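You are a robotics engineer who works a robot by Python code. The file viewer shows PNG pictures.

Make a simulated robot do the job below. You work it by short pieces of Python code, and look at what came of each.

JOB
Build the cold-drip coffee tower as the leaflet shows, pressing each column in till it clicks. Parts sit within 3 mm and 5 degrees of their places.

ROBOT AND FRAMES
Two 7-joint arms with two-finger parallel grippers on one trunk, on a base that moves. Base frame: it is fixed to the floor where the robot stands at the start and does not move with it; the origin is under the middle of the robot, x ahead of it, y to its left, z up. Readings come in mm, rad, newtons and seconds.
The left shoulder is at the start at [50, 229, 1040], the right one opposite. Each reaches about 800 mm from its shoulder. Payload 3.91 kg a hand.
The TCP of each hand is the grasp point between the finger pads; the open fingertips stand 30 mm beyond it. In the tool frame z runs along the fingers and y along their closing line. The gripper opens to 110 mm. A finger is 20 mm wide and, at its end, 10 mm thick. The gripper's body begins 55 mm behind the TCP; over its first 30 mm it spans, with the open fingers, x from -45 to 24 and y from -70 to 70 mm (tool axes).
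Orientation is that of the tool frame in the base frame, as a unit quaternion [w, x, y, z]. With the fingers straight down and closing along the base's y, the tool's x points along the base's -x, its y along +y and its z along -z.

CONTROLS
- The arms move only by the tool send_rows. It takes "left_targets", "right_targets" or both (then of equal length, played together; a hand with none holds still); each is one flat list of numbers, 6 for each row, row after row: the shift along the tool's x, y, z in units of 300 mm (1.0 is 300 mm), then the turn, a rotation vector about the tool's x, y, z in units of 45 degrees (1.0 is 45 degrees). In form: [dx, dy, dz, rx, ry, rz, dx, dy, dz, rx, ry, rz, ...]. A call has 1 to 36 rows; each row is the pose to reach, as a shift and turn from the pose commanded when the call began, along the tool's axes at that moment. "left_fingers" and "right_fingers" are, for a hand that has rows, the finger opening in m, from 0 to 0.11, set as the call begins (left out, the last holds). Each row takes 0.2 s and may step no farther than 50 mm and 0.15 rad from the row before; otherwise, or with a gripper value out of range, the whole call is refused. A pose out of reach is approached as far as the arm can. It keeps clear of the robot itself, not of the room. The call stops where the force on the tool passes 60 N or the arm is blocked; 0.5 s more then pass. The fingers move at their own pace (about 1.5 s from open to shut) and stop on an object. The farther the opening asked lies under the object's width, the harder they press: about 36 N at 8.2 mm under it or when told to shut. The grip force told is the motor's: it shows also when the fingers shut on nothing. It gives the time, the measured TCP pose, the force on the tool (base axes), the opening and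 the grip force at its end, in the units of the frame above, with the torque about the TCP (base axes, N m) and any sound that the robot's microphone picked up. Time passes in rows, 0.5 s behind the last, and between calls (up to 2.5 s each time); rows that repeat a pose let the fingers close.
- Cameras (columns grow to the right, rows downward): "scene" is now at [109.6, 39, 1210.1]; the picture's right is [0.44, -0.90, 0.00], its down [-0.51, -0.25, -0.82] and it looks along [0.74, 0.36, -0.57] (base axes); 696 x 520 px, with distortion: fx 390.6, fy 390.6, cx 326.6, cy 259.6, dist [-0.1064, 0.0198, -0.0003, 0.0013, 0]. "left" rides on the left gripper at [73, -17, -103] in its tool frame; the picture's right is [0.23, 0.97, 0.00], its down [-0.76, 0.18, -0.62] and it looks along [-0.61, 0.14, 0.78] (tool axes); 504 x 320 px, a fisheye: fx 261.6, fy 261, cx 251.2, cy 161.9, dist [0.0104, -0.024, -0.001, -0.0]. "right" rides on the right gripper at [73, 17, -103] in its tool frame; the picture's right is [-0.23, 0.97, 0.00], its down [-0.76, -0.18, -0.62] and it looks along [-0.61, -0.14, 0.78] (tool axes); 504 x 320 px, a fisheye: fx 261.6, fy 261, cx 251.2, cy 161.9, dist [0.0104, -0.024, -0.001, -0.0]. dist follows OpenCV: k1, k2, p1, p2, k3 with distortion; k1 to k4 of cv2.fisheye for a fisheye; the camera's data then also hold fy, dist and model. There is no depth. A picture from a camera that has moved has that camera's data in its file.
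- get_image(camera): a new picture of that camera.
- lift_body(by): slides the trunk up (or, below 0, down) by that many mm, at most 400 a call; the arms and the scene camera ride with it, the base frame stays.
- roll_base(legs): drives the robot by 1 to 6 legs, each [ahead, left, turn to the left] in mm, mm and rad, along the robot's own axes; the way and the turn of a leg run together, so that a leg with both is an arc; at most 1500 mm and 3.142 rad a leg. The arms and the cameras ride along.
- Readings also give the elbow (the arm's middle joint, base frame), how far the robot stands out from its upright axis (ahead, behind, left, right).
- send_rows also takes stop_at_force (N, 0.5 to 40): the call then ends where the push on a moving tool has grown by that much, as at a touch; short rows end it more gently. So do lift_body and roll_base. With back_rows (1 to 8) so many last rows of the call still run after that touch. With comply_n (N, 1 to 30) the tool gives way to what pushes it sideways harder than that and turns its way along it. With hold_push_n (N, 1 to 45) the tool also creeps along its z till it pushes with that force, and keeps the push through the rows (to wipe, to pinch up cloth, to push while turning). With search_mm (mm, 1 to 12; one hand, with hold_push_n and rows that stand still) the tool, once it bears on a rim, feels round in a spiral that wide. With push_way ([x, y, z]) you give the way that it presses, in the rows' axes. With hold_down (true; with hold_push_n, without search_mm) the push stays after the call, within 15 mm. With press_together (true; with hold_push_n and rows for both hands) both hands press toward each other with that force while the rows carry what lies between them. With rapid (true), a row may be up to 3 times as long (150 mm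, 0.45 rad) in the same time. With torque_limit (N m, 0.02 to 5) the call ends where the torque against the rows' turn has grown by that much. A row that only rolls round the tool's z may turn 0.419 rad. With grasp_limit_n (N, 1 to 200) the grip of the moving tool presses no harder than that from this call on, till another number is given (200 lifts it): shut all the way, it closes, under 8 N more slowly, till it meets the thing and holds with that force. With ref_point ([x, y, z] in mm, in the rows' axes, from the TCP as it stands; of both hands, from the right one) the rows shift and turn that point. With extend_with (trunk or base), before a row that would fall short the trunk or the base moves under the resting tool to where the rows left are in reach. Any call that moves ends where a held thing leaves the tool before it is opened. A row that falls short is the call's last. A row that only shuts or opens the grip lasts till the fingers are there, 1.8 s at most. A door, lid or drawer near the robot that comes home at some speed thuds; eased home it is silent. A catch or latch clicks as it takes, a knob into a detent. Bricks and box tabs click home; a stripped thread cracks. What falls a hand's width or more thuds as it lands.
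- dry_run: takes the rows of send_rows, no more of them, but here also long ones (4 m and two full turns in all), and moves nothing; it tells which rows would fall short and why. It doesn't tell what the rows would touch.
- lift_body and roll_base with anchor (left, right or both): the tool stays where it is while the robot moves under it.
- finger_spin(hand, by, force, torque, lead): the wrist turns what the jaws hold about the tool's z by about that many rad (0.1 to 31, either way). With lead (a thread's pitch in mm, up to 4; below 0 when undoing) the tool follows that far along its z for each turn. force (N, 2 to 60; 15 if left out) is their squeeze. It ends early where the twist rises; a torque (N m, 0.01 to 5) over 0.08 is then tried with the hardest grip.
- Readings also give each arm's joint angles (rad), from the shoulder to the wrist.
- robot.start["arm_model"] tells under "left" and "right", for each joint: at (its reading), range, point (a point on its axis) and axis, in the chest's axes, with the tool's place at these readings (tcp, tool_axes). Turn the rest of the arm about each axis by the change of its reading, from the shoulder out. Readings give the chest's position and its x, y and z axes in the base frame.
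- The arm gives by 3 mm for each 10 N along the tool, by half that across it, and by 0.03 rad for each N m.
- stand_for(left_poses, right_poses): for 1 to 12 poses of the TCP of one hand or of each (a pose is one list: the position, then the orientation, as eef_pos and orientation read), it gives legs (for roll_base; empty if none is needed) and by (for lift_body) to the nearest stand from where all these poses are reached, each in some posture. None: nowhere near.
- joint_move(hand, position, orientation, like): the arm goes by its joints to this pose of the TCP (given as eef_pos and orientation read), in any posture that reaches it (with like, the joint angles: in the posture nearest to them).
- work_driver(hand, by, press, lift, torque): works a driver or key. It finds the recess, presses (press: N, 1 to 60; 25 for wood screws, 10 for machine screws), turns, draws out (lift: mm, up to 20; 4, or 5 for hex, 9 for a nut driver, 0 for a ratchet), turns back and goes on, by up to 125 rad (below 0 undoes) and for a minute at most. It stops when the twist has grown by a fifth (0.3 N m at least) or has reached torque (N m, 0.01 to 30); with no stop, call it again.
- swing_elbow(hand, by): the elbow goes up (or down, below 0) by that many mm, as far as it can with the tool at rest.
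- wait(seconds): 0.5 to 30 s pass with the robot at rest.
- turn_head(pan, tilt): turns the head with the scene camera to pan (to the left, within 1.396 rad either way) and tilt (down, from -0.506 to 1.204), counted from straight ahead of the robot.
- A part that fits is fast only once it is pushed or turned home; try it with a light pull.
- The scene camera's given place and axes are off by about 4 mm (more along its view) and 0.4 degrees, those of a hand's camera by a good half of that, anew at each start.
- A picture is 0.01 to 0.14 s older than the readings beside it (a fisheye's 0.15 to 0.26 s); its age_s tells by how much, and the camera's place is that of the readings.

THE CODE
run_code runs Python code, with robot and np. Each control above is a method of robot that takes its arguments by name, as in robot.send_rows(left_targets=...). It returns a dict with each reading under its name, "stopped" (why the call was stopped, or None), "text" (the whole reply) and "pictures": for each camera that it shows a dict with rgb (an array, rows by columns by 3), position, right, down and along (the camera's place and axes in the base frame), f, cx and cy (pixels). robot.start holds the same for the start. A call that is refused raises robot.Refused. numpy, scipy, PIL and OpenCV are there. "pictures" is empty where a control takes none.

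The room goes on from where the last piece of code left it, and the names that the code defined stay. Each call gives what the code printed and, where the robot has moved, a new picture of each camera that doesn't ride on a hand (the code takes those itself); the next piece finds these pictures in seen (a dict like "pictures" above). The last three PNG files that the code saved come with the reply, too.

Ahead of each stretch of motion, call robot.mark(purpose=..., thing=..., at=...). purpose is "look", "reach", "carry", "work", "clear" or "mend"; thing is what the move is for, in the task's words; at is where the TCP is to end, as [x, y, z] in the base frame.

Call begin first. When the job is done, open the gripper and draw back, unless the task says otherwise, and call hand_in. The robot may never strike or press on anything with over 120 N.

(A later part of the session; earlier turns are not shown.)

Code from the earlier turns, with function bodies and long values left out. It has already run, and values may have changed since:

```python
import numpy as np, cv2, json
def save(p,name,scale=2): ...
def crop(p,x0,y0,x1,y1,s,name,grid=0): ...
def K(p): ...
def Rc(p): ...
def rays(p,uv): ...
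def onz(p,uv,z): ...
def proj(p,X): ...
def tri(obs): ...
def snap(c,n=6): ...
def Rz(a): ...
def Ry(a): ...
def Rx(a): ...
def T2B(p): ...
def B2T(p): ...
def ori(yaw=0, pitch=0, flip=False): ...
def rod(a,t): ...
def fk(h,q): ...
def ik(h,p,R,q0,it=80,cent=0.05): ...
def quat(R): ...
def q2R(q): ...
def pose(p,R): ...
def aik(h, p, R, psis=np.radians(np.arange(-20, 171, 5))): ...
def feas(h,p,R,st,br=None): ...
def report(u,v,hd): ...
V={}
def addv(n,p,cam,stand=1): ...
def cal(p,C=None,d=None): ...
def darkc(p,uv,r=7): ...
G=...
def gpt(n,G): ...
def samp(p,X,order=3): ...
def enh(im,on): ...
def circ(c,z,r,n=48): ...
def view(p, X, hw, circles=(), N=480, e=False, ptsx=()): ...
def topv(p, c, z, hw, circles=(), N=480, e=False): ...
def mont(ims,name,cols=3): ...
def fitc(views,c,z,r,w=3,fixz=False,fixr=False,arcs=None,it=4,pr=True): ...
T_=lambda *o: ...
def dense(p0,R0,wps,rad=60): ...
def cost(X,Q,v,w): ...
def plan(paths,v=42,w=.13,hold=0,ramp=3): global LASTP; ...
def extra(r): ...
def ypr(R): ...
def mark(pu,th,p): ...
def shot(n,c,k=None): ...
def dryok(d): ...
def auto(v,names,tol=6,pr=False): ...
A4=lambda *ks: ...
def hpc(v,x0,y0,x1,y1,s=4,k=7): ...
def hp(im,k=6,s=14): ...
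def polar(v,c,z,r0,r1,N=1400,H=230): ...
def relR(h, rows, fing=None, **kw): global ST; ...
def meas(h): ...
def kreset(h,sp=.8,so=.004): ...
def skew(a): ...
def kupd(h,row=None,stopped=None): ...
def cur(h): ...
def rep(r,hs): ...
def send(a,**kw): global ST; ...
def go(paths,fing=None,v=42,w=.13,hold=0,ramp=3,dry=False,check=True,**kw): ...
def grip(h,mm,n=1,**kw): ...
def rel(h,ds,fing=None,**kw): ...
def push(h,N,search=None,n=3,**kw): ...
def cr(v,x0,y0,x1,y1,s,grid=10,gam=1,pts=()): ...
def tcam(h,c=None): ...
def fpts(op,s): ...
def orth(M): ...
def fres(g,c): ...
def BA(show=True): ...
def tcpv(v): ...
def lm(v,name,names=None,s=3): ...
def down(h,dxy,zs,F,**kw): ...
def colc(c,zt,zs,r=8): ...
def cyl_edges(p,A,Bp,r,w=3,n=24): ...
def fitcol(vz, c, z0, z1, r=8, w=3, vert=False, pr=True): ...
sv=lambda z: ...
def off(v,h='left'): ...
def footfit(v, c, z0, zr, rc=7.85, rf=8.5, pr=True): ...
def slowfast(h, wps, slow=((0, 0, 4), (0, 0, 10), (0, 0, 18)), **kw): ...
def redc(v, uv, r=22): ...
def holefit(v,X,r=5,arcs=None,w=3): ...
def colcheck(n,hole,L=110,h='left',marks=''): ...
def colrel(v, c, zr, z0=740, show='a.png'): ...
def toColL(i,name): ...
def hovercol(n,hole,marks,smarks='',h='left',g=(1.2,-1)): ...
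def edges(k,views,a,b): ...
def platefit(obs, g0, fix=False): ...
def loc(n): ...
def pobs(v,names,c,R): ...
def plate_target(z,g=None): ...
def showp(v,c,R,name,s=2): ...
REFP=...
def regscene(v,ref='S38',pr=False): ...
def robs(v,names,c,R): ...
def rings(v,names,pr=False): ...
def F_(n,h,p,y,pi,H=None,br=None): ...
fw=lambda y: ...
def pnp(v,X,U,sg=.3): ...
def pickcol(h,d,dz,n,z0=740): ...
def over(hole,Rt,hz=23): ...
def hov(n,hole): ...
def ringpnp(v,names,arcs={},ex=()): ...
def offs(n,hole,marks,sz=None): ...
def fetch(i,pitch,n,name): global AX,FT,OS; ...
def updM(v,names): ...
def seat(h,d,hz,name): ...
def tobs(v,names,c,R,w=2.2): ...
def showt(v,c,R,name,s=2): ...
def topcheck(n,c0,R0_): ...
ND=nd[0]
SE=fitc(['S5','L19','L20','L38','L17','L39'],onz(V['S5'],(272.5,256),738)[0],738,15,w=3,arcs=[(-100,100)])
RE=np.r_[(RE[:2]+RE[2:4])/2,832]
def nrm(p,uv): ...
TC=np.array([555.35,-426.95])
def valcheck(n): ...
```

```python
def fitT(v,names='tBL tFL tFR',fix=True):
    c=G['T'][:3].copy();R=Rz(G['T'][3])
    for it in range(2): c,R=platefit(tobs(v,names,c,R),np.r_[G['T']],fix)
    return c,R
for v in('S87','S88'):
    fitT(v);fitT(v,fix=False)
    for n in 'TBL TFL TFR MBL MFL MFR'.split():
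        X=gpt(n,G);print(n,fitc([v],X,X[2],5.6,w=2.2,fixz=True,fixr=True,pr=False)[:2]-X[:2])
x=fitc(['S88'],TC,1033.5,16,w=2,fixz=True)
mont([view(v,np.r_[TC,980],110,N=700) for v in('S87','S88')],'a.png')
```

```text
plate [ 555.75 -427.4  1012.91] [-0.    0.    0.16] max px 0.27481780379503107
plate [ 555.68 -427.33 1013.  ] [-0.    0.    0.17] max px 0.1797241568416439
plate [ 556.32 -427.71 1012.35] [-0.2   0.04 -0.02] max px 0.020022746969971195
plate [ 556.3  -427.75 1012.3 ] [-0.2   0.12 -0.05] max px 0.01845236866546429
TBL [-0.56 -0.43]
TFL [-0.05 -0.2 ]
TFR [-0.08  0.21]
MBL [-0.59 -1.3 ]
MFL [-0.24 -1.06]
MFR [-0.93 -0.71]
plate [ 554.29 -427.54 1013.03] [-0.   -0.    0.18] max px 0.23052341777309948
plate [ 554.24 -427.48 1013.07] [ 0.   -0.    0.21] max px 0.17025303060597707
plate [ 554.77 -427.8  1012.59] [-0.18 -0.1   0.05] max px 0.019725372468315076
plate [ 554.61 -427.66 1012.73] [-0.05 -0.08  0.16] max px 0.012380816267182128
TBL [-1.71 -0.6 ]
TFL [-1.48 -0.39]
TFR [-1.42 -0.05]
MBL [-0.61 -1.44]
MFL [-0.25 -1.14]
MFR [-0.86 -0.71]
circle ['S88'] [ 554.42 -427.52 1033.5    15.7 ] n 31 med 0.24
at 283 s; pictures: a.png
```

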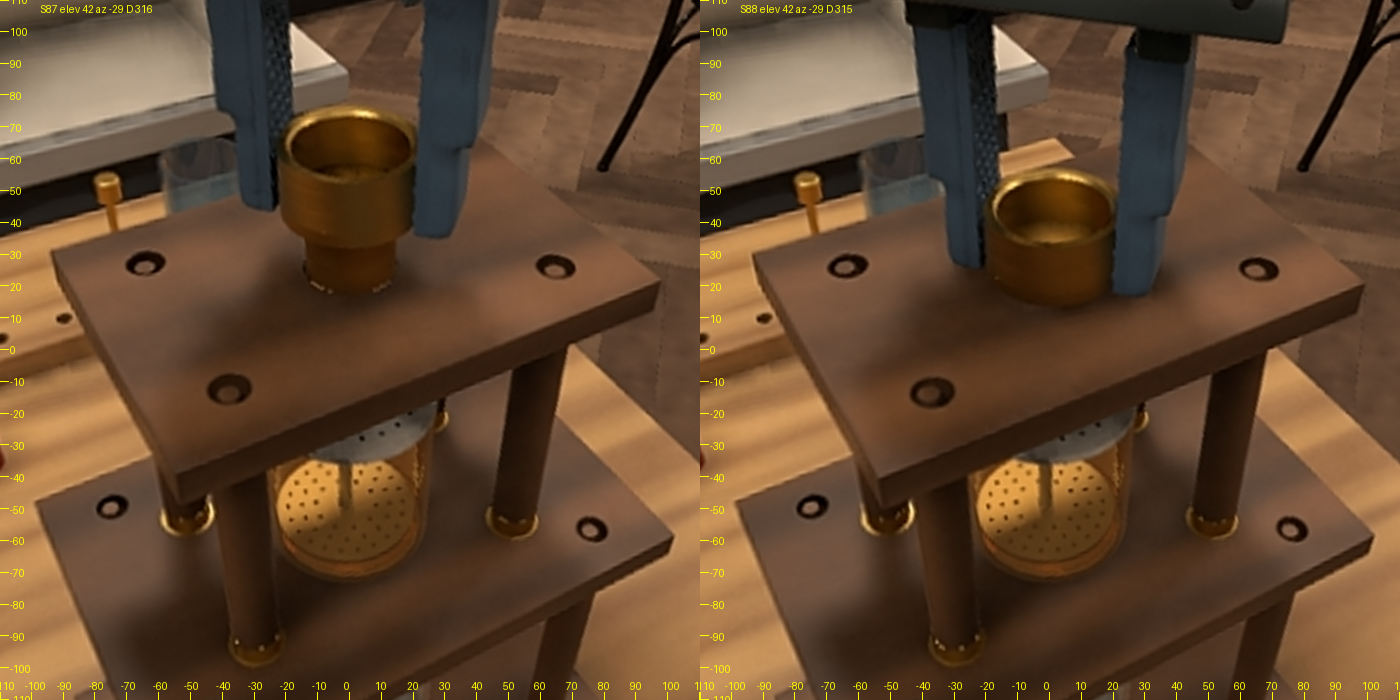

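```python
print(REFP)
def shift(v0,v1,X,h=7):
    g0=V[v0]['f32'].mean(2).astype(np.float32);g1=V[v1]['f32'].mean(2).astype(np.float32);uv=proj(V[v0],X)[0];u1=proj(V[v1],X)[0]
    a=cv2.resize(cv2.getRectSubPix(g0,(2*h+1,2*h+1),tuple(map(float,uv))),None,fx=8,fy=8,interpolation=cv2.INTER_CUBIC);b=cv2.resize(cv2.getRectSubPix(g1,(2*h+9,2*h+9),tuple(map(float,u1))),None,fx=8,fy=8,interpolation=cv2.INTER_CUBIC)
    m=cv2.matchTemplate(b,a,cv2.TM_CCOEFF_NORMED);_,mx,_,l=cv2.minMaxLoc(m);return round(mx,2),onz(V[v1],u1+np.array(l)/8-4,X[2])[0]-X
for n in('bFL','bFR'):print(n,shift('S38','S88',gpt(n,G)),shift('S60' if 'S60' in V else 'S70','S88',gpt(n,G)))
for uv in[(492,427),(440,440),(372,459)]:
    X=onz(V['S88'],uv,744)[0];print(X,shift('S38','S88',X))
mont([topv('S88',gpt(n,G),744,20,[(gpt(n,G),744.1,9.6)],N=400,e=True) for n in('bFL','bFR')]+[topv('S88',gpt(n,G),gpt(n,G)[2],12,[(gpt(n,G),gpt(n,G)[2],5.6)],N=400,e=True) for n in('MFL','MFR','TFL','TFR')],'a.png')
```

```text
[((128, 250), 724), ((143.5, 239.5), 740), ((217, 229.5), 740), ((612, 424), 720), ((60, 285), 722), ((87, 217), 722), ((291, 354), 743.7), ((493, 429), 743.7), ((399, 214), 724), ((438, 169), 720), ((20, 263), 760), ((133, 256), 720)]
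bFL (0.72, array([ 0., -0.,  0.])) (0.59, array([0.75, 0.13, 0.  ]))
bFR (0.81, array([1.03, 1.  , 0.  ])) (0.86, array([0.21, 0.23, 0.  ]))
[ 482.97 -533.24  744.  ] (0.94, array([0., 0., 0.]))
[ 482.76 -467.88  744.  ] (0.9, array([ 0.18, -4.95,  0.  ]))
[ 479.16 -386.86  744.  ] (0.65, array([0.19, 0.23, 0.  ]))
at 283 s; pictures: a.png
```

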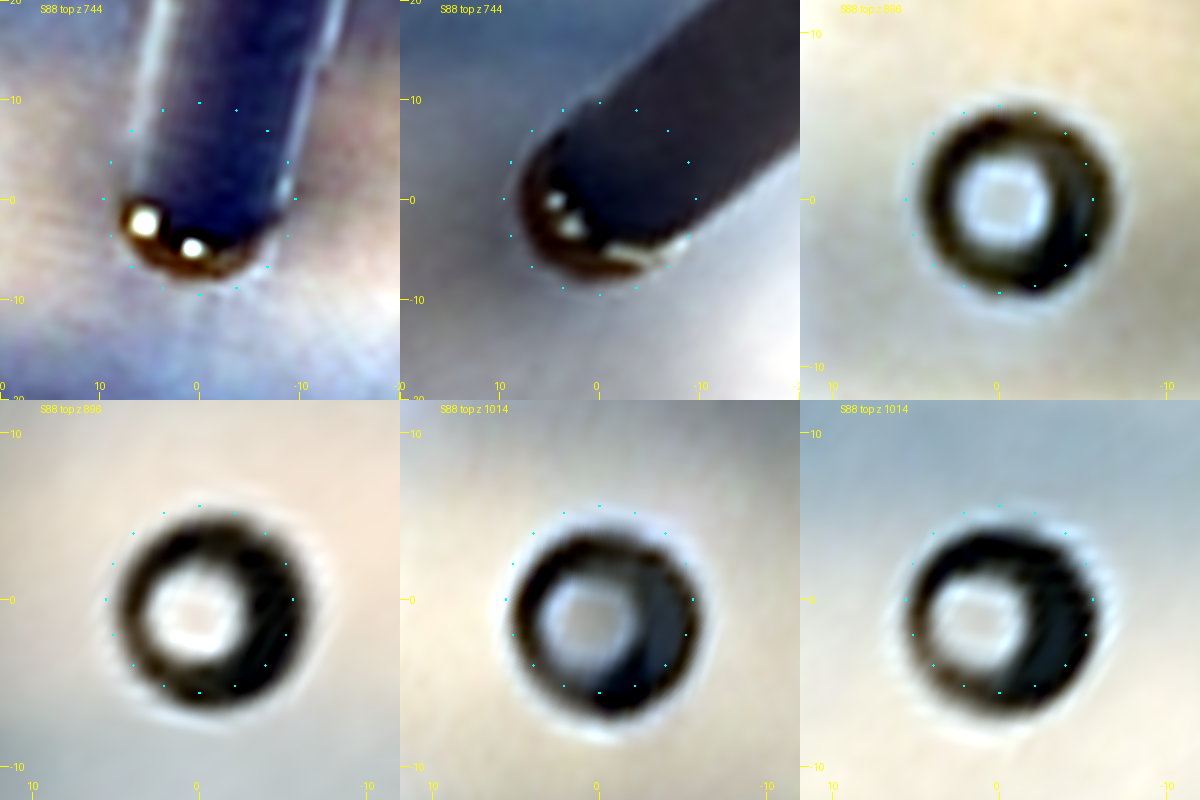

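```python
mark('work','brass valve',(557.3,-427.2,1044.3))
rel('left',[(.45,.5,.1),(.9,1.0,.2)],stop_at_force=4)
shot('S89','scene');regscene('S89')
def holes(v,names='TBL TFL TFR MBL MFL MFR'):
    o={}
    for n in names.split():
        X=gpt(n,G);o.setdefault(n[0],[]).append(fitc([v],X,X[2],5.6,w=2.4,fixz=True,fixr=True,pr=False)[:2]-X[:2])
    o={k:G[k][:2]+np.mean(d,0) for k,d in o.items()};print(o);return o
o=holes('S89');x=fitc(['S89'],TC,1033.5,16,w=2,fixz=True)
```

```text
t283.3 left p [ 557.2 -428.3 1043.6] ypr [-45.1   0.2   0. ] cmd [ 557.3 -427.7 1044. ] F [ 0.7  0.1 -2.2] T [-0.01 -0.02 -0.02] open 37.9 grip 36.0 elb [ 553. -129. 1193.] q [ 2.09 -0.15 -1.46  1.41  2.08 -1.67  0.83] H 1041.7
reg S89 6 [ 0.18 -0.04  0.15  0.1   0.05  0.17] max px 0.10
{'T': array([ 554.57, -427.05]), 'M': array([ 554.92, -426.54])}
circle ['S89'] [ 556.02 -427.23 1033.5    15.8 ] n 30 med 0.21
at 283 s; pictures: scene
```

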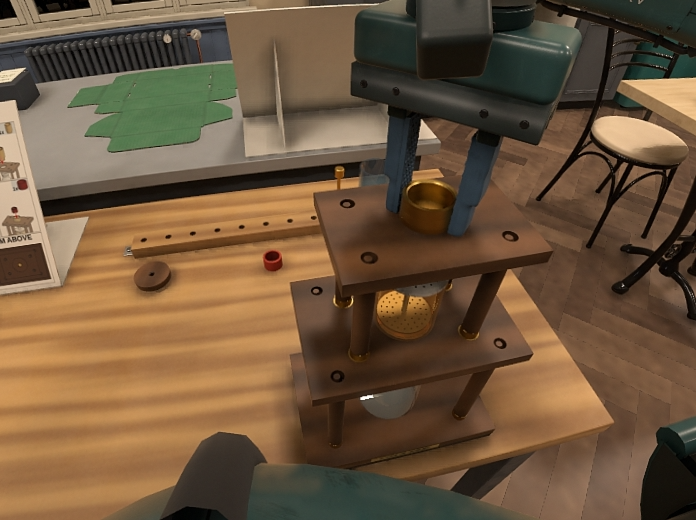

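```python
G['T'][:2]=o['T'];G['M'][:2]=o['M']
F_('seal','left',(823,-312,763),-30,0);F_('seal','left',(823,-312,763),-45,0)
mark('clear','brass valve',(557,-428,1090))
grip('left',50)
mark('reach','red seal',(823,-312,790))
pL,RL=cur('left')
go({'left':[(pL+[0,0,62],RL,25),(np.array([720,-355,1085.]),ori(-45),90),(np.array([823,-312,850.]),ori(-45),50),(np.array([823,-312,790.]),ori(-45),0)]})
shot('L90','left');shot('S90','scene');regscene('S90');print(tcpv('L90')[0]);o=holes('S90')
x=fitc(['L90'],SE,740.8,15.3,w=3,fixz=True,arcs=[(-80,80)]);x1=fitc(['L90'],x,740.8,11.7,w=1.5,fixz=True)
xv=fitc(['S90'],TC,1033.5,16,w=2,fixz=True)
mont([view('L90',SE[:3],35,[(x1,740.8,x1[3]),(x1,740.8,15.3),(x1,720.3,15.3)],N=600),view('S90',SE[:3]+[0,0,10],45,[(x1,740.8,15.3)],N=600),view('S90',np.r_[TC,1025],35,[(xv,1033.5,15.8),(xv,1013.5,19)],N=600)],'a.png')
```

```text
seal left -30 0 None mg 0.26 psi 85 (10..145) (0, 0) q [ 1.4  -0.14 -1.56  0.6   1.44 -1.45  0.22] E [ 590. -126.  990.]
seal left -45 0 None mg 0.26 psi 85 (10..145) (0, 0) q [ 1.4  -0.14 -1.56  0.6   1.44 -1.45 -0.04] E [ 590. -126.  990.]
t283.8 left p [ 557.4 -428.3 1043.7] ypr [-45.1   0.2   0. ] cmd [ 557.3 -427.7 1044. ] F [0.2 0.3 0.4] T [-0.04  0.01  0.  ] open 49.8 grip 0.0 elb [ 553. -129. 1193.] q [ 2.09 -0.15 -1.46  1.41  2.08 -1.67  0.83] H 1041.8
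t287.5 left p [ 822.2 -310.2  790.1] ypr [-45.1   0.2   0. ] cmd [ 822.7 -311.1  790.1] F [0.2 0.1 0.5] T [-0.   -0.02  0.02] open 49.8 grip 0.1 elb [ 594. -118. 1025.] q [ 1.53 -0.12 -1.78  0.66  1.71 -1.41 -0.02] H 1041.9
reg S90 4 [-0.03  0.04  0.16 -0.05  0.31 -0.48] max px 0.09
[ 821.65 -310.28  791.36]
{'T': array([ 554.44, -427.05]), 'M': array([ 554.81, -426.53])}
circle ['L90'] [ 823.18 -311.8   740.8    15.42] n 32 med 0.09
circle ['L90'] [ 823.29 -312.01  740.8    12.21] n 63 med 0.14
circle ['S90'] [ 554.06 -426.   1033.5    15.63] n 21 med 0.15
at 287 s; pictures: scene, a.png
```

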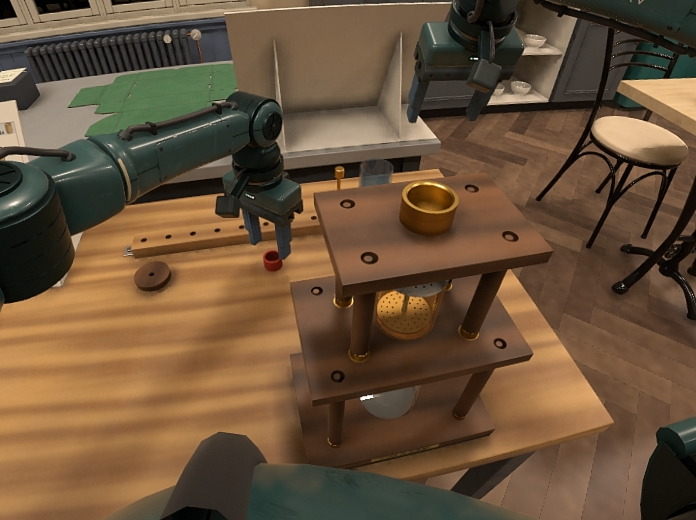

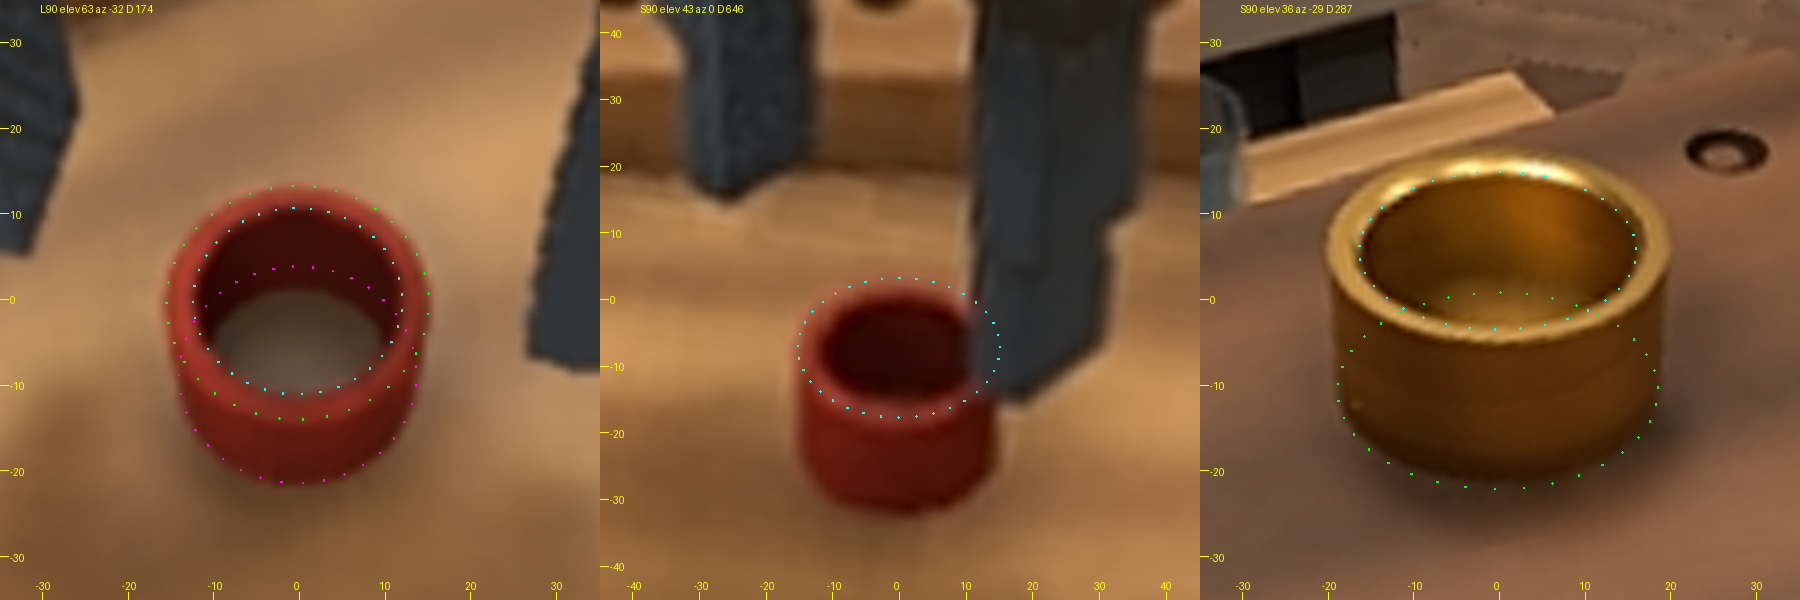

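```python
mark('reach','red seal',(823.3,-312,762))
pL,RL=cur('left')
go({'left':[(pL+[1.2,-1.3,-12],RL,3),(pL+[1.2,-1.3,-29],RL,0)]},v=14)
shot('L91','left');t=tcpv('L91')[0];print(t)
x1=fitc(['L91'],SE,740.8,12,w=2,fixz=True);x2_=fitc(['L90','L91'],SE,740.8,12,w=1.5)
print(x1[:2]-t[:2],t[2]-740.8)
if np.linalg.norm(x1[:2]-t[:2])<2 and 19<t[2]-740.8<23.5:
    grip('left',0,grasp_limit_n=28)
shot('L92','left');t=tcpv('L92')[0];x1=fitc(['L92'],SE,740.8,12,w=2,fixz=True)
mont([view(v,SE[:3],35,[(x1,740.8,x1[3]),(x1,740.8,15.3),(x1,720.3,15.3)],N=600) for v in('L91','L92')],'a.png')
```

```text
t288.9 left p [ 821.8 -311.9  761.3] ypr [-45.1   0.2   0. ] cmd [ 823.3 -312.3  761.1] F [ 0.1 -0.3  0.3] T [0.01 0.02 0.01] open 49.8 grip 0.1 elb [ 589. -129. 1004.] q [ 1.47 -0.15 -1.78  0.59  1.68 -1.37 -0.05] H 1041.9
[ 822.07 -312.75  761.46]
circle ['L91'] [ 822.71 -311.52  740.8    12.12] n 71 med 0.15
circle ['L90', 'L91'] [ 826.1  -313.64  734.44   12.72] n 135 med 0.18
[0.64 1.23] 20.657538303706588
t290.0 left p [ 821.7 -312.   761.1] ypr [-45.1   0.2   0. ] cmd [ 823.3 -312.3  761.1] F [-0.  -0.5 -0.2] T [-0.    0.01  0.  ] open 29.7 grip 24.9 elb [ 589. -129. 1004.] q [ 1.47 -0.15 -1.78  0.59  1.68 -1.37 -0.05] H 1041.9
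circle ['L92'] [ 822.25 -313.1   740.8    11.96] n 71 med 0.14
at 290 s; pictures: scene, a.png
```

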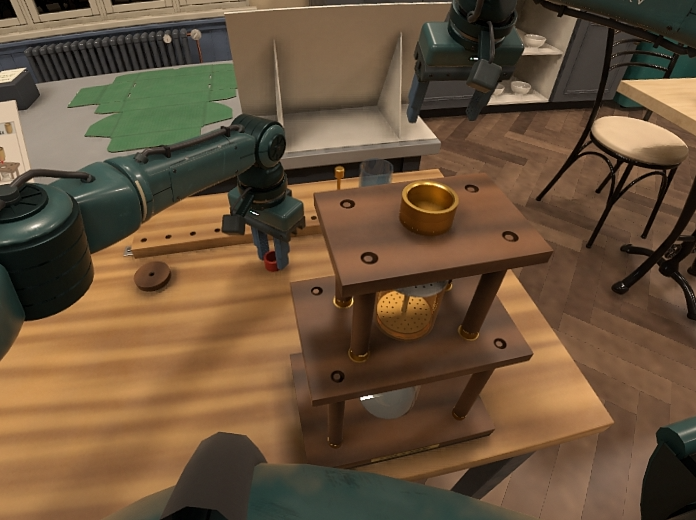

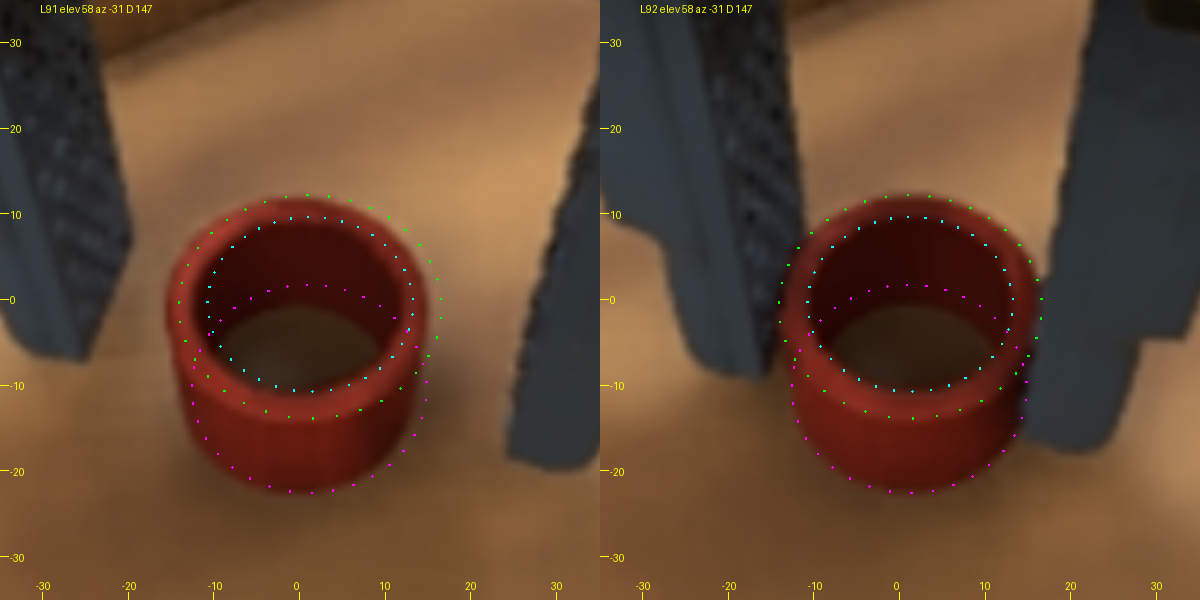

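```python
t,Rt_=tcpv('L92');offS=Rt_.T@(x1[:3]-t);print(offS)
VC=np.array([554.9,-426.6])
mark('carry','red seal',np.r_[VC,1082])
pL,RL=cur('left')
slowfast('left',[(pL+[0,0,130],RL,70),(np.array([720,-355,1108.]),ori(-45),90),(np.r_[VC,1108],ori(-45),20),(np.r_[VC,1082],ori(-45),0)],slow=((0,0,5),(0,0,14)))
shot('L93','left');shot('S93','scene');regscene('S93');o=holes('S93');G['T'][:2]=o['T']
ringpnp('L93','TFL TBR TFR TBL');t,Rt_=tcpv('L93');st=t+Rt_@offS;sb=t+Rt_@(offS+[0,0,20.5]);print(t,ypr(Rt_),st,sb)
xs=fitc(['L93','S93'],st,st[2],12,w=1.6)
xv=fitc(['S90'],VC,1032.5,19.2,w=1.6,fixz=True)
mont([view(v,np.r_[VC,1040],35,[(xs,xs[2],xs[3]),(xs,xs[2]-20.5,15.3),(xv,xv[2],xv[3]),(xv,xv[2],15.8)],N=700) for v in('L93','S93')],'a.png')
```

```text
[-0.27  0.02 20.56]
t294.0 left p [ 557.  -426.1 1082.5] ypr [-45.   -0.2  -0.1] cmd [ 555.5 -426.5 1082.3] F [-0.2  0.3  1.1] T [0.02 0.02 0.  ] open 29.7 grip 25.1 elb [ 546. -134. 1206.] q [ 2.14 -0.17 -1.4   1.32  2.1  -1.76  0.8 ] H 1041.8
reg S93 5 [ 0.09  0.02  0.    0.36  0.14 -0.11] max px 0.13
{'T': array([ 554.49, -427.12]), 'M': array([ 554.91, -426.51])}
pnp L93 [ 0.15  1.23  0.66 -0.85  0.02  0.16] max px 0.05
pnp L93 [-0.23  2.08 -0.76 -0.12 -2.13  3.24] max px 0.34
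[ 555.79 -426.72 1085.18] [-45.18  -0.21  -0.09] [ 555.91 -426.86 1064.62] [ 555.83 -426.83 1044.12]
circle ['L93', 'S93'] [ 557.22 -427.96 1062.74   12.32] n 120 med 0.31
circle ['S90'] [ 555.87 -425.84 1032.5    18.61] n 55 med 0.41
at 294 s; pictures: scene, a.png
```

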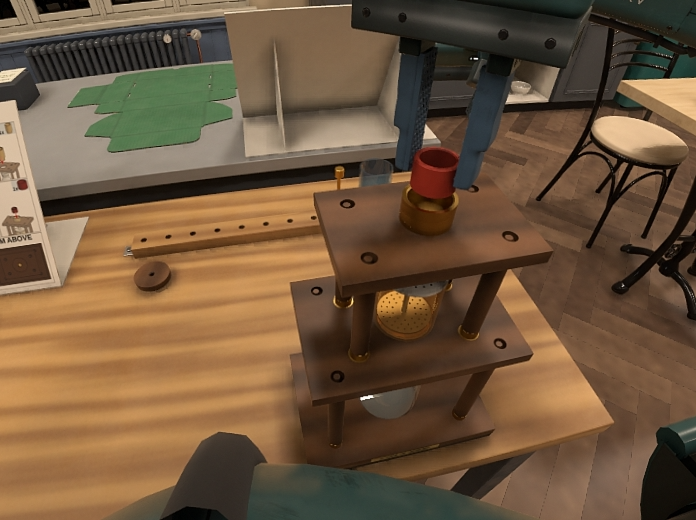

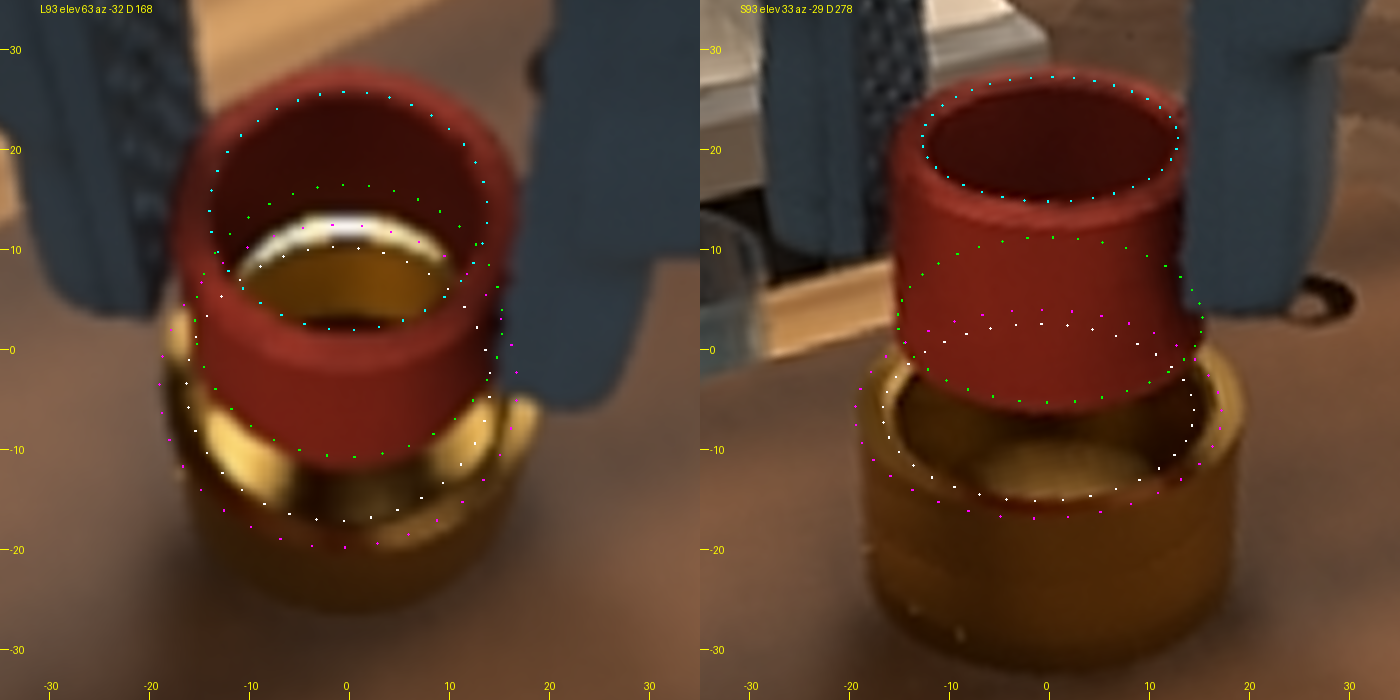

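```python
V['L93']['d']=np.zeros(6);cal(V['L93'])
lm('L93','b.png',A4('T','M'))
ringpnp('L93','TFL TFR TBL MFR');t,Rt_=tcpv('L93');print(t)
xs=fitc(['L93','S93'],st,st[2],12,w=1.6)
fv=footfit('S90',VC,0,(1016,1029),rc=19.2)
fs=footfit('S93',xs,0,(xs[2]-19,xs[2]-14),rc=15.3)
for v in ('L93','S93'):
    fitc([v],xs,xs[2]-20.5,15.3,w=1.8,fixz=True,fixr=True,arcs=[(-180,-125),(125,180)])
    fitc([v],fv,1013.5,19.2,w=1.8,fixz=True,fixr=True,arcs=[(-180,-125),(125,180)])
xv=fitc(['S90'],fv,1032.5,19.2,w=1.5,fixz=True,fixr=True)
xb=fitc(['L93','S93'],xs,xs[2]-20.5,15.3,w=1.8,fixr=True,arcs=[(-180,-125),(125,180)])
mont([view(v,np.r_[VC,1040],35,[(xs,xs[2],xs[3]),(xb,xb[2],15.3),(xv,xv[2],xv[3]),(xv,xv[2],15.8),(xv,1013.5,19.2)],N=700) for v in('L93','S93')],'a.png')
```

```text
pnp L93 [ 0.15  1.23  0.66 -0.85  0.02  0.16] max px 0.05
pnp L93 [-0.28  1.71 -0.82 -2.75 -0.66  1.57] max px 0.32
[ 555.81 -426.58 1085.21]
circle ['L93', 'S93'] [ 557.26 -427.87 1062.76   12.35] n 118 med 0.33
foot [ 554.94 -426.52] r 19.23 med 0.1
foot [ 557.81 -426.88] r 14.35 med 0.06
circle ['L93'] [ 556.61 -427.16 1042.26   15.3 ] n 21 med 0.15
circle ['L93'] [ 555.18 -426.6  1013.5    19.2 ] n 22 med 0.1
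circle ['S93'] [ 555.87 -427.29 1042.26   15.3 ] n 10 med 0.12
circle ['S93'] [ 555.26 -426.7  1013.5    19.2 ] n 22 med 0.14
circle ['S90'] [ 555.15 -425.69 1032.5    19.2 ] n 52 med 0.57
circle ['L93', 'S93'] [ 556.71 -427.41 1041.71   15.3 ] n 30 med 0.15
at 294 s; pictures: b.png, a.png
```

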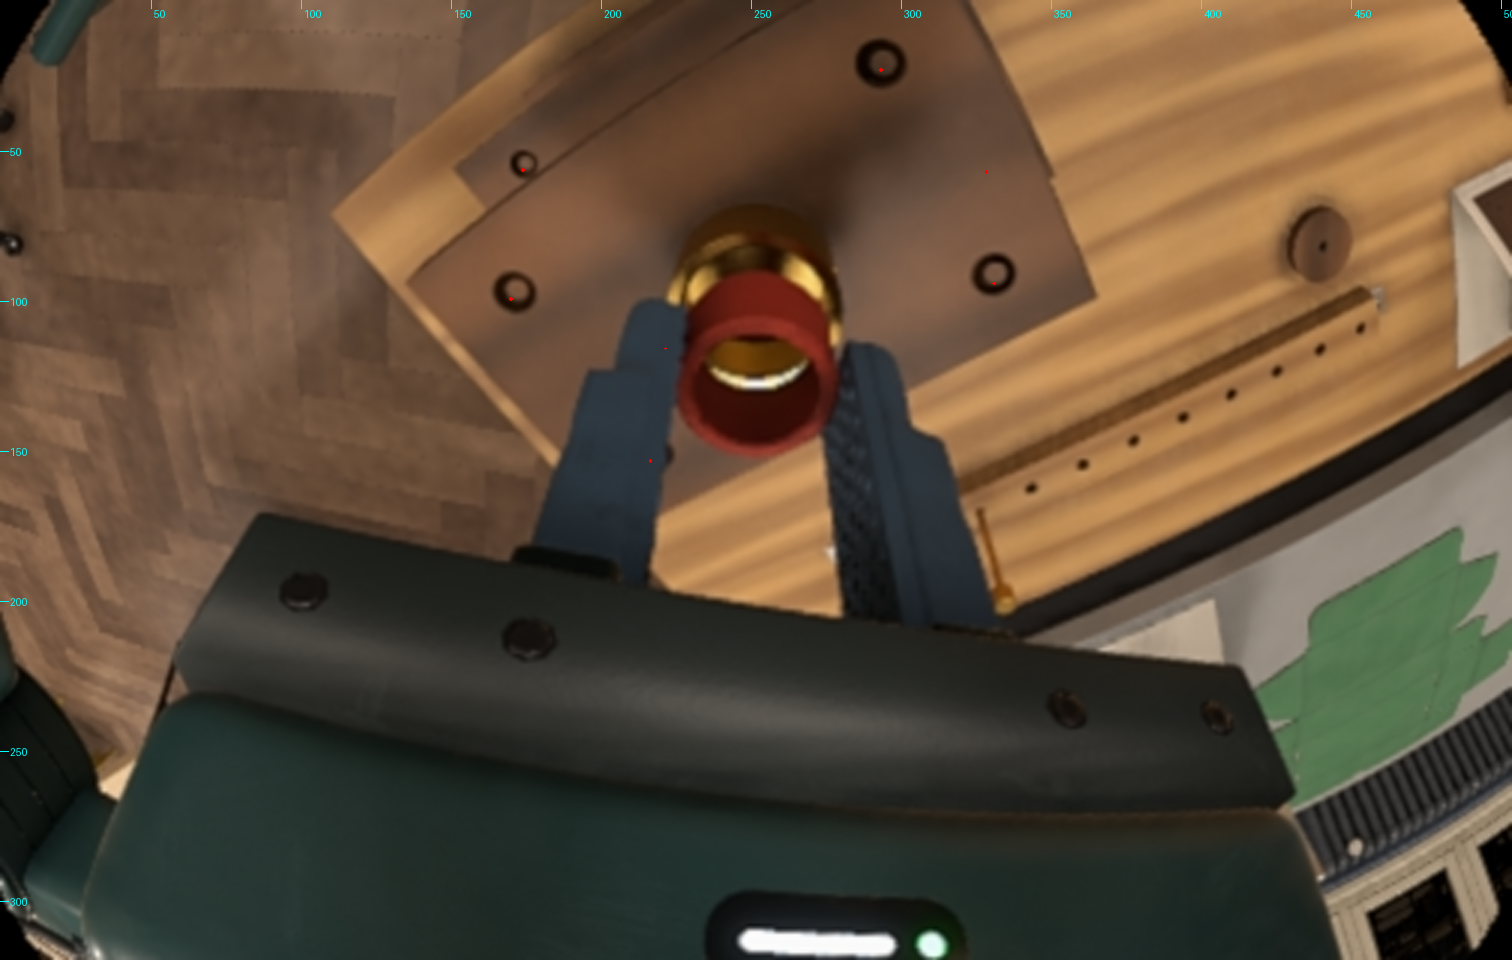

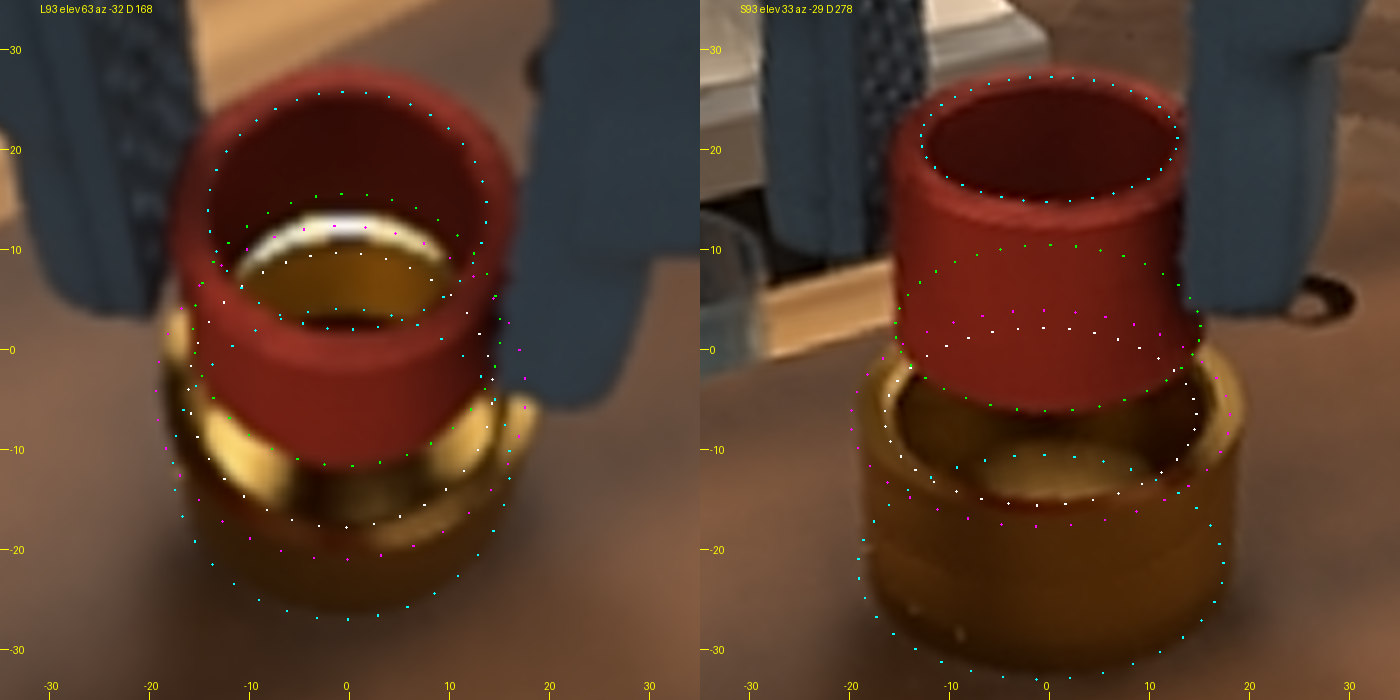

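```python
VC=np.array([555.1,-426.65])
mark('carry','red seal',np.r_[VC,1063])
down('left',(-1.0,.5),[2,4,6,7.5,9,10.5,12,14,16,17.5,19],4)
def sealcheck(n):
    shot('L%d'%n,'left');shot('S%d'%n,'scene');regscene('S%d'%n);o=holes('S%d'%n);G['T'][:2]=o['T']
    ringpnp('L%d'%n,'TFR TBL TFL');t,Rt_=tcpv('L%d'%n);st=t+Rt_@offS;print(t,ypr(Rt_),st)
    xs=fitc(['L%d'%n,'S%d'%n],st,st[2]-1,12,w=1.8);print('need',VC-xs[:2])
    mont([view(v,np.r_[VC,1035],35,[(xs,xs[2],xs[3]),(VC,1032.8,15.8)],N=700) for v in('L%d'%n,'S%d'%n)],'a.png')
sealcheck(94)
```

```text
t297.0 left p [ 554.4 -426.1 1064.3] ypr [-45.1  -0.1  -0. ] cmd [ 554.4 -426.1 1064.3] F [ 0.6  0.3 -0.3] T [-0.02 -0.03 -0.03] open 29.7 grip 24.9 elb [ 547. -133. 1204.] q [ 2.12 -0.16 -1.43  1.37  2.1  -1.71  0.81] H 1041.7
   ! ["stopped in row 11 (left hand): the force on the tool changed by as much as was asked; the commanded pose now lies on the row's line, as far along as the tool got"]
reg S94 5 [ 0.05  0.02  0.06  0.31  0.1  -0.06] max px 0.24
{'T': array([ 554.36, -427.  ]), 'M': array([ 554.75, -426.54])}
pnp L94 [-0.15  0.04 -0.04 -0.02 -0.1  -0.03] max px 0.01
pnp L94 [-0.55  0.17  0.68 -0.34  0.02  2.33] max px 0.32
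[ 553.71 -426.94 1064.96] [-45.1   -0.23  -0.07] [ 553.84 -427.08 1044.39]
circle ['L94', 'S94'] [ 554.75 -427.77 1043.86   11.95] n 100 med 0.28
need [0.35 1.12]
at 297 s; pictures: scene, a.png
```

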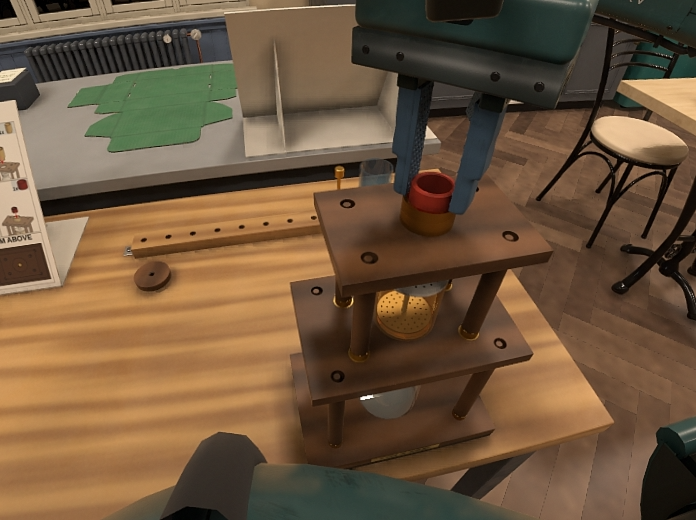

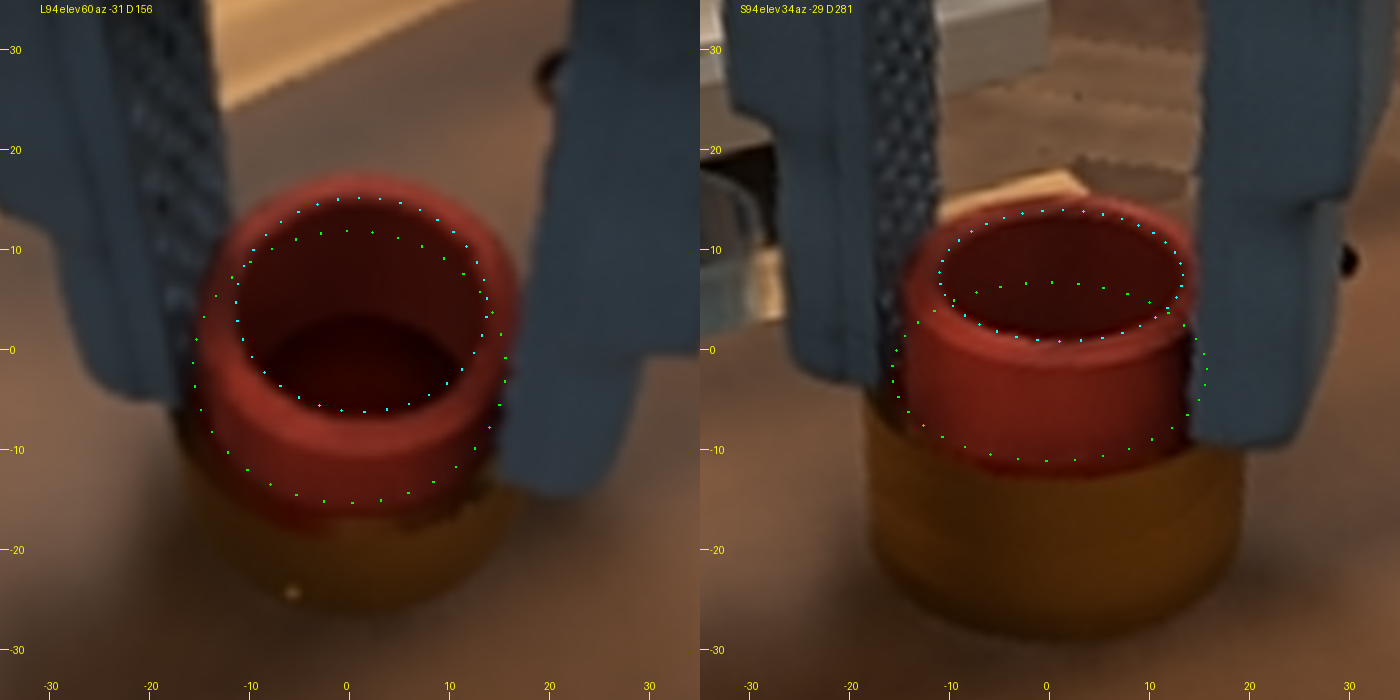

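```python
mark('clear','red seal',np.r_[VC,1064])
grip('left',48)
shot('L95','left');shot('S95','scene');regscene('S95');o=holes('S95');G['T'][:2]=o['T']
ringpnp('L95','TFR TBL TFL TBR')
xs=fitc(['L95','S95'],VC,1035,12,w=2.5)
mont([view(v,np.r_[VC,1035],35,[(xs,xs[2],xs[3])],N=700) for v in('L95','S95')],'a.png')
```

```text
t297.5 left p [ 554.3 -426.  1064.3] ypr [-45.1  -0.1  -0. ] cmd [ 554.4 -426.1 1064.3] F [ 0.6  0.5 -0.1] T [0.03 0.   0.01] open 47.8 grip 0.1 elb [ 547. -133. 1204.] q [ 2.12 -0.16 -1.43  1.37  2.1  -1.71  0.81] H 1041.7
reg S95 6 [ 0.04 -0.02  0.14  0.09  0.16 -0.08] max px 0.21
{'T': array([ 554.47, -427.02]), 'M': array([ 554.85, -426.54])}
pnp L95 [-0.12  0.09 -0.02 -0.06 -0.08 -0.04] max px 0.00
pnp L95 [-0.49  0.16  0.71 -0.4  -0.41  2.21] max px 0.20
circle ['L95', 'S95'] [ 556.75 -428.18 1034.67   12.7 ] n 112 med 0.34
at 298 s; pictures: scene, a.png
```

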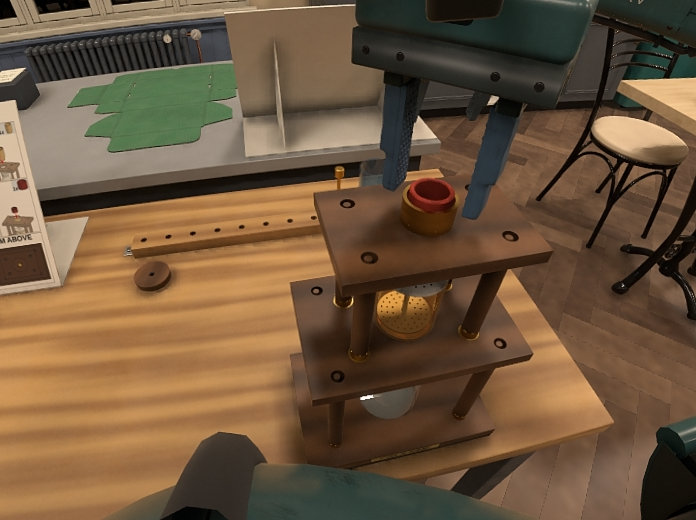

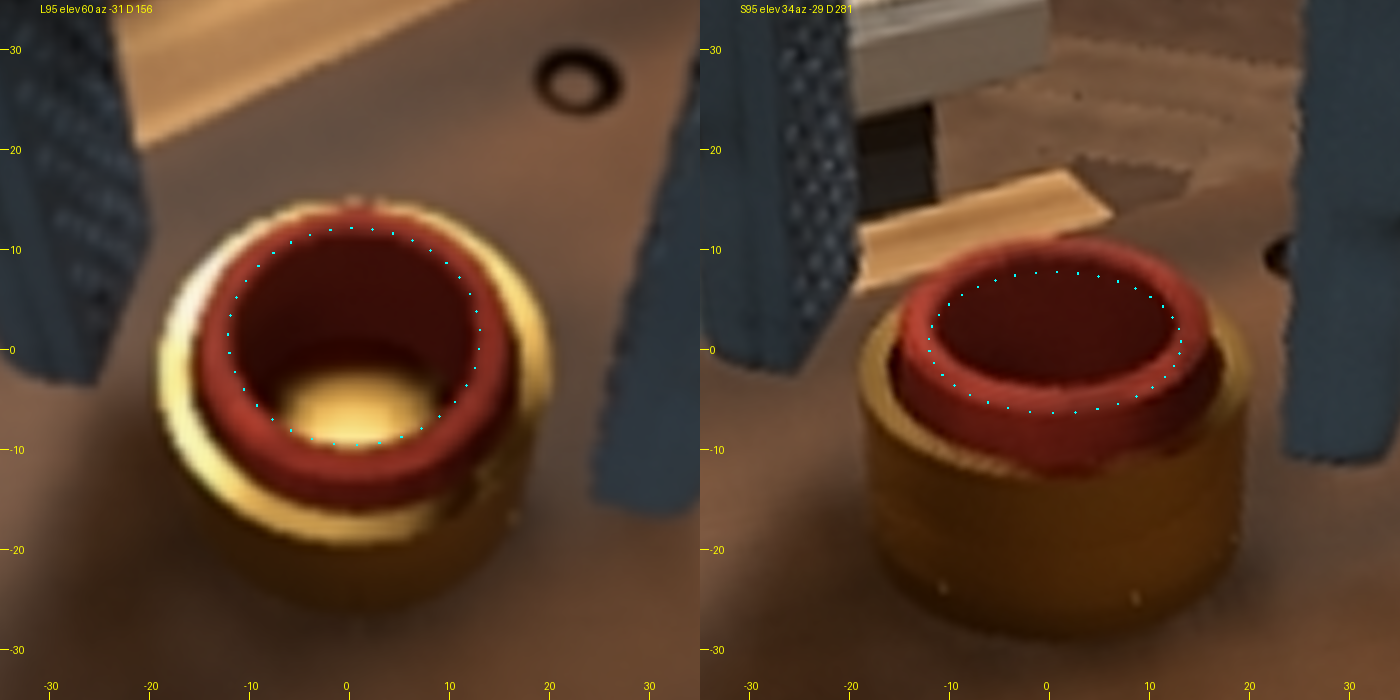

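```python
xs=fitc(['L95','S95'],VC+[0,-.8],1038.3,12,w=1.6)
xv=fitc(['L95','S95'],VC,1033,19.2,w=1.5,fixr=True)
c=fitc(['L81'],(531.5,82.8),758.5,19.4,w=1.5,fixz=True,arcs=[(-70,70)],fixr=True)
ims=[]
for v,cc in(('L81',c),('L83',np.array([532.4,83.4])),):
    ims.append(view(v,np.r_[cc[:2],750],25,[(cc,758.5,16),(cc,743.5,16),(cc,738.5,16)],N=600))
ims.append(view('L95',np.r_[VC,1030],25,[(xs,xs[2],12),(xs,xs[2]-20.5,12)],N=600,e=True))
mont(ims,'a.png')
```

```text
circle ['L95', 'S95'] [ 554.43 -426.8  1039.02   12.05] n 115 med 0.21
circle ['L95', 'S95'] [ 553.76 -426.19 1034.68   19.2 ] n 118 med 0.47
circle ['L81'] [531.71  82.66 758.5   19.4 ] n 28 med 0.21
at 298 s; pictures: a.png
```

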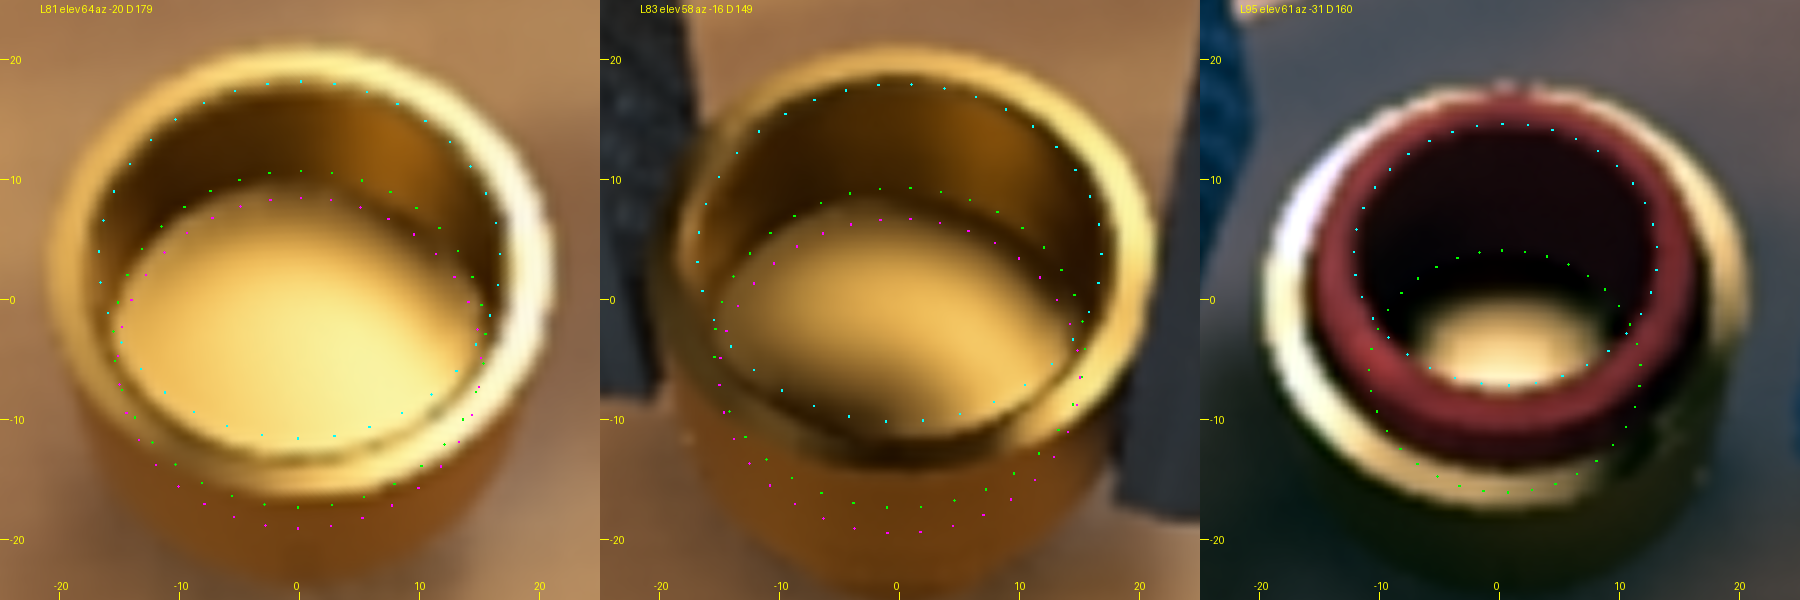

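```python
SEC=np.array([554.6,-426.95,1038.8])
xr=fitc(['R84'],RE,832,28.9,w=3,fixz=True,fixr=True)
RRs=ori(8,25);RG=np.array([907.4,-508.5,816.])
F_('res','right',RG,8,25);F_('lid','left',(828,-111,757),-45,0)
pL,RL=cur('left')
pathL=[(pL+[0,0,45],RL,25),(np.array([690,-290,1075.]),ori(-45),100),(np.array([828,-111,860.]),ori(-45),50),(np.array([828,-111,790.]),ori(-45),0)]
pathR=[(RG-110*RRs[:,2],RRs,30),(RG-68*RRs[:,2],RRs,0)]
go({'left':pathL,'right':pathR},dry=True)
print(RG-68*RRs[:,2])
print([onz(V['S95'],uv,720)[0] for uv in[(61,285),(88,217)]])
mont([view('R84',(907,-490,790),80,[(xr,832,28.9),(xr,752,28.9),(ND,840,7.5)],N=700)],'a.png')
```

```text
circle ['R84'] [ 912.01 -506.45  832.     28.9 ] n 61 med 0.59
res right 8 25 None mg 0.39 psi 110 (35..140) (0, 1) q [ 1.68  0.52 -1.98  1.13 -1.55  0.91 -2.61] E [ 572. -658. 1064.]
lid left -45 0 None mg 0.69 psi 105 (-20..140) (0, 0) q [ 1.54  0.4  -1.87  1.05  1.71 -1.29 -0.16] E [ 582.   41. 1028.]
18 rows: every row is in reach
[ 878.94 -512.5   877.63]
[array([847.23,  51.63, 720.  ]), array([1033.93,   48.37,  720.  ])]
at 298 s; pictures: scene, a.png
```

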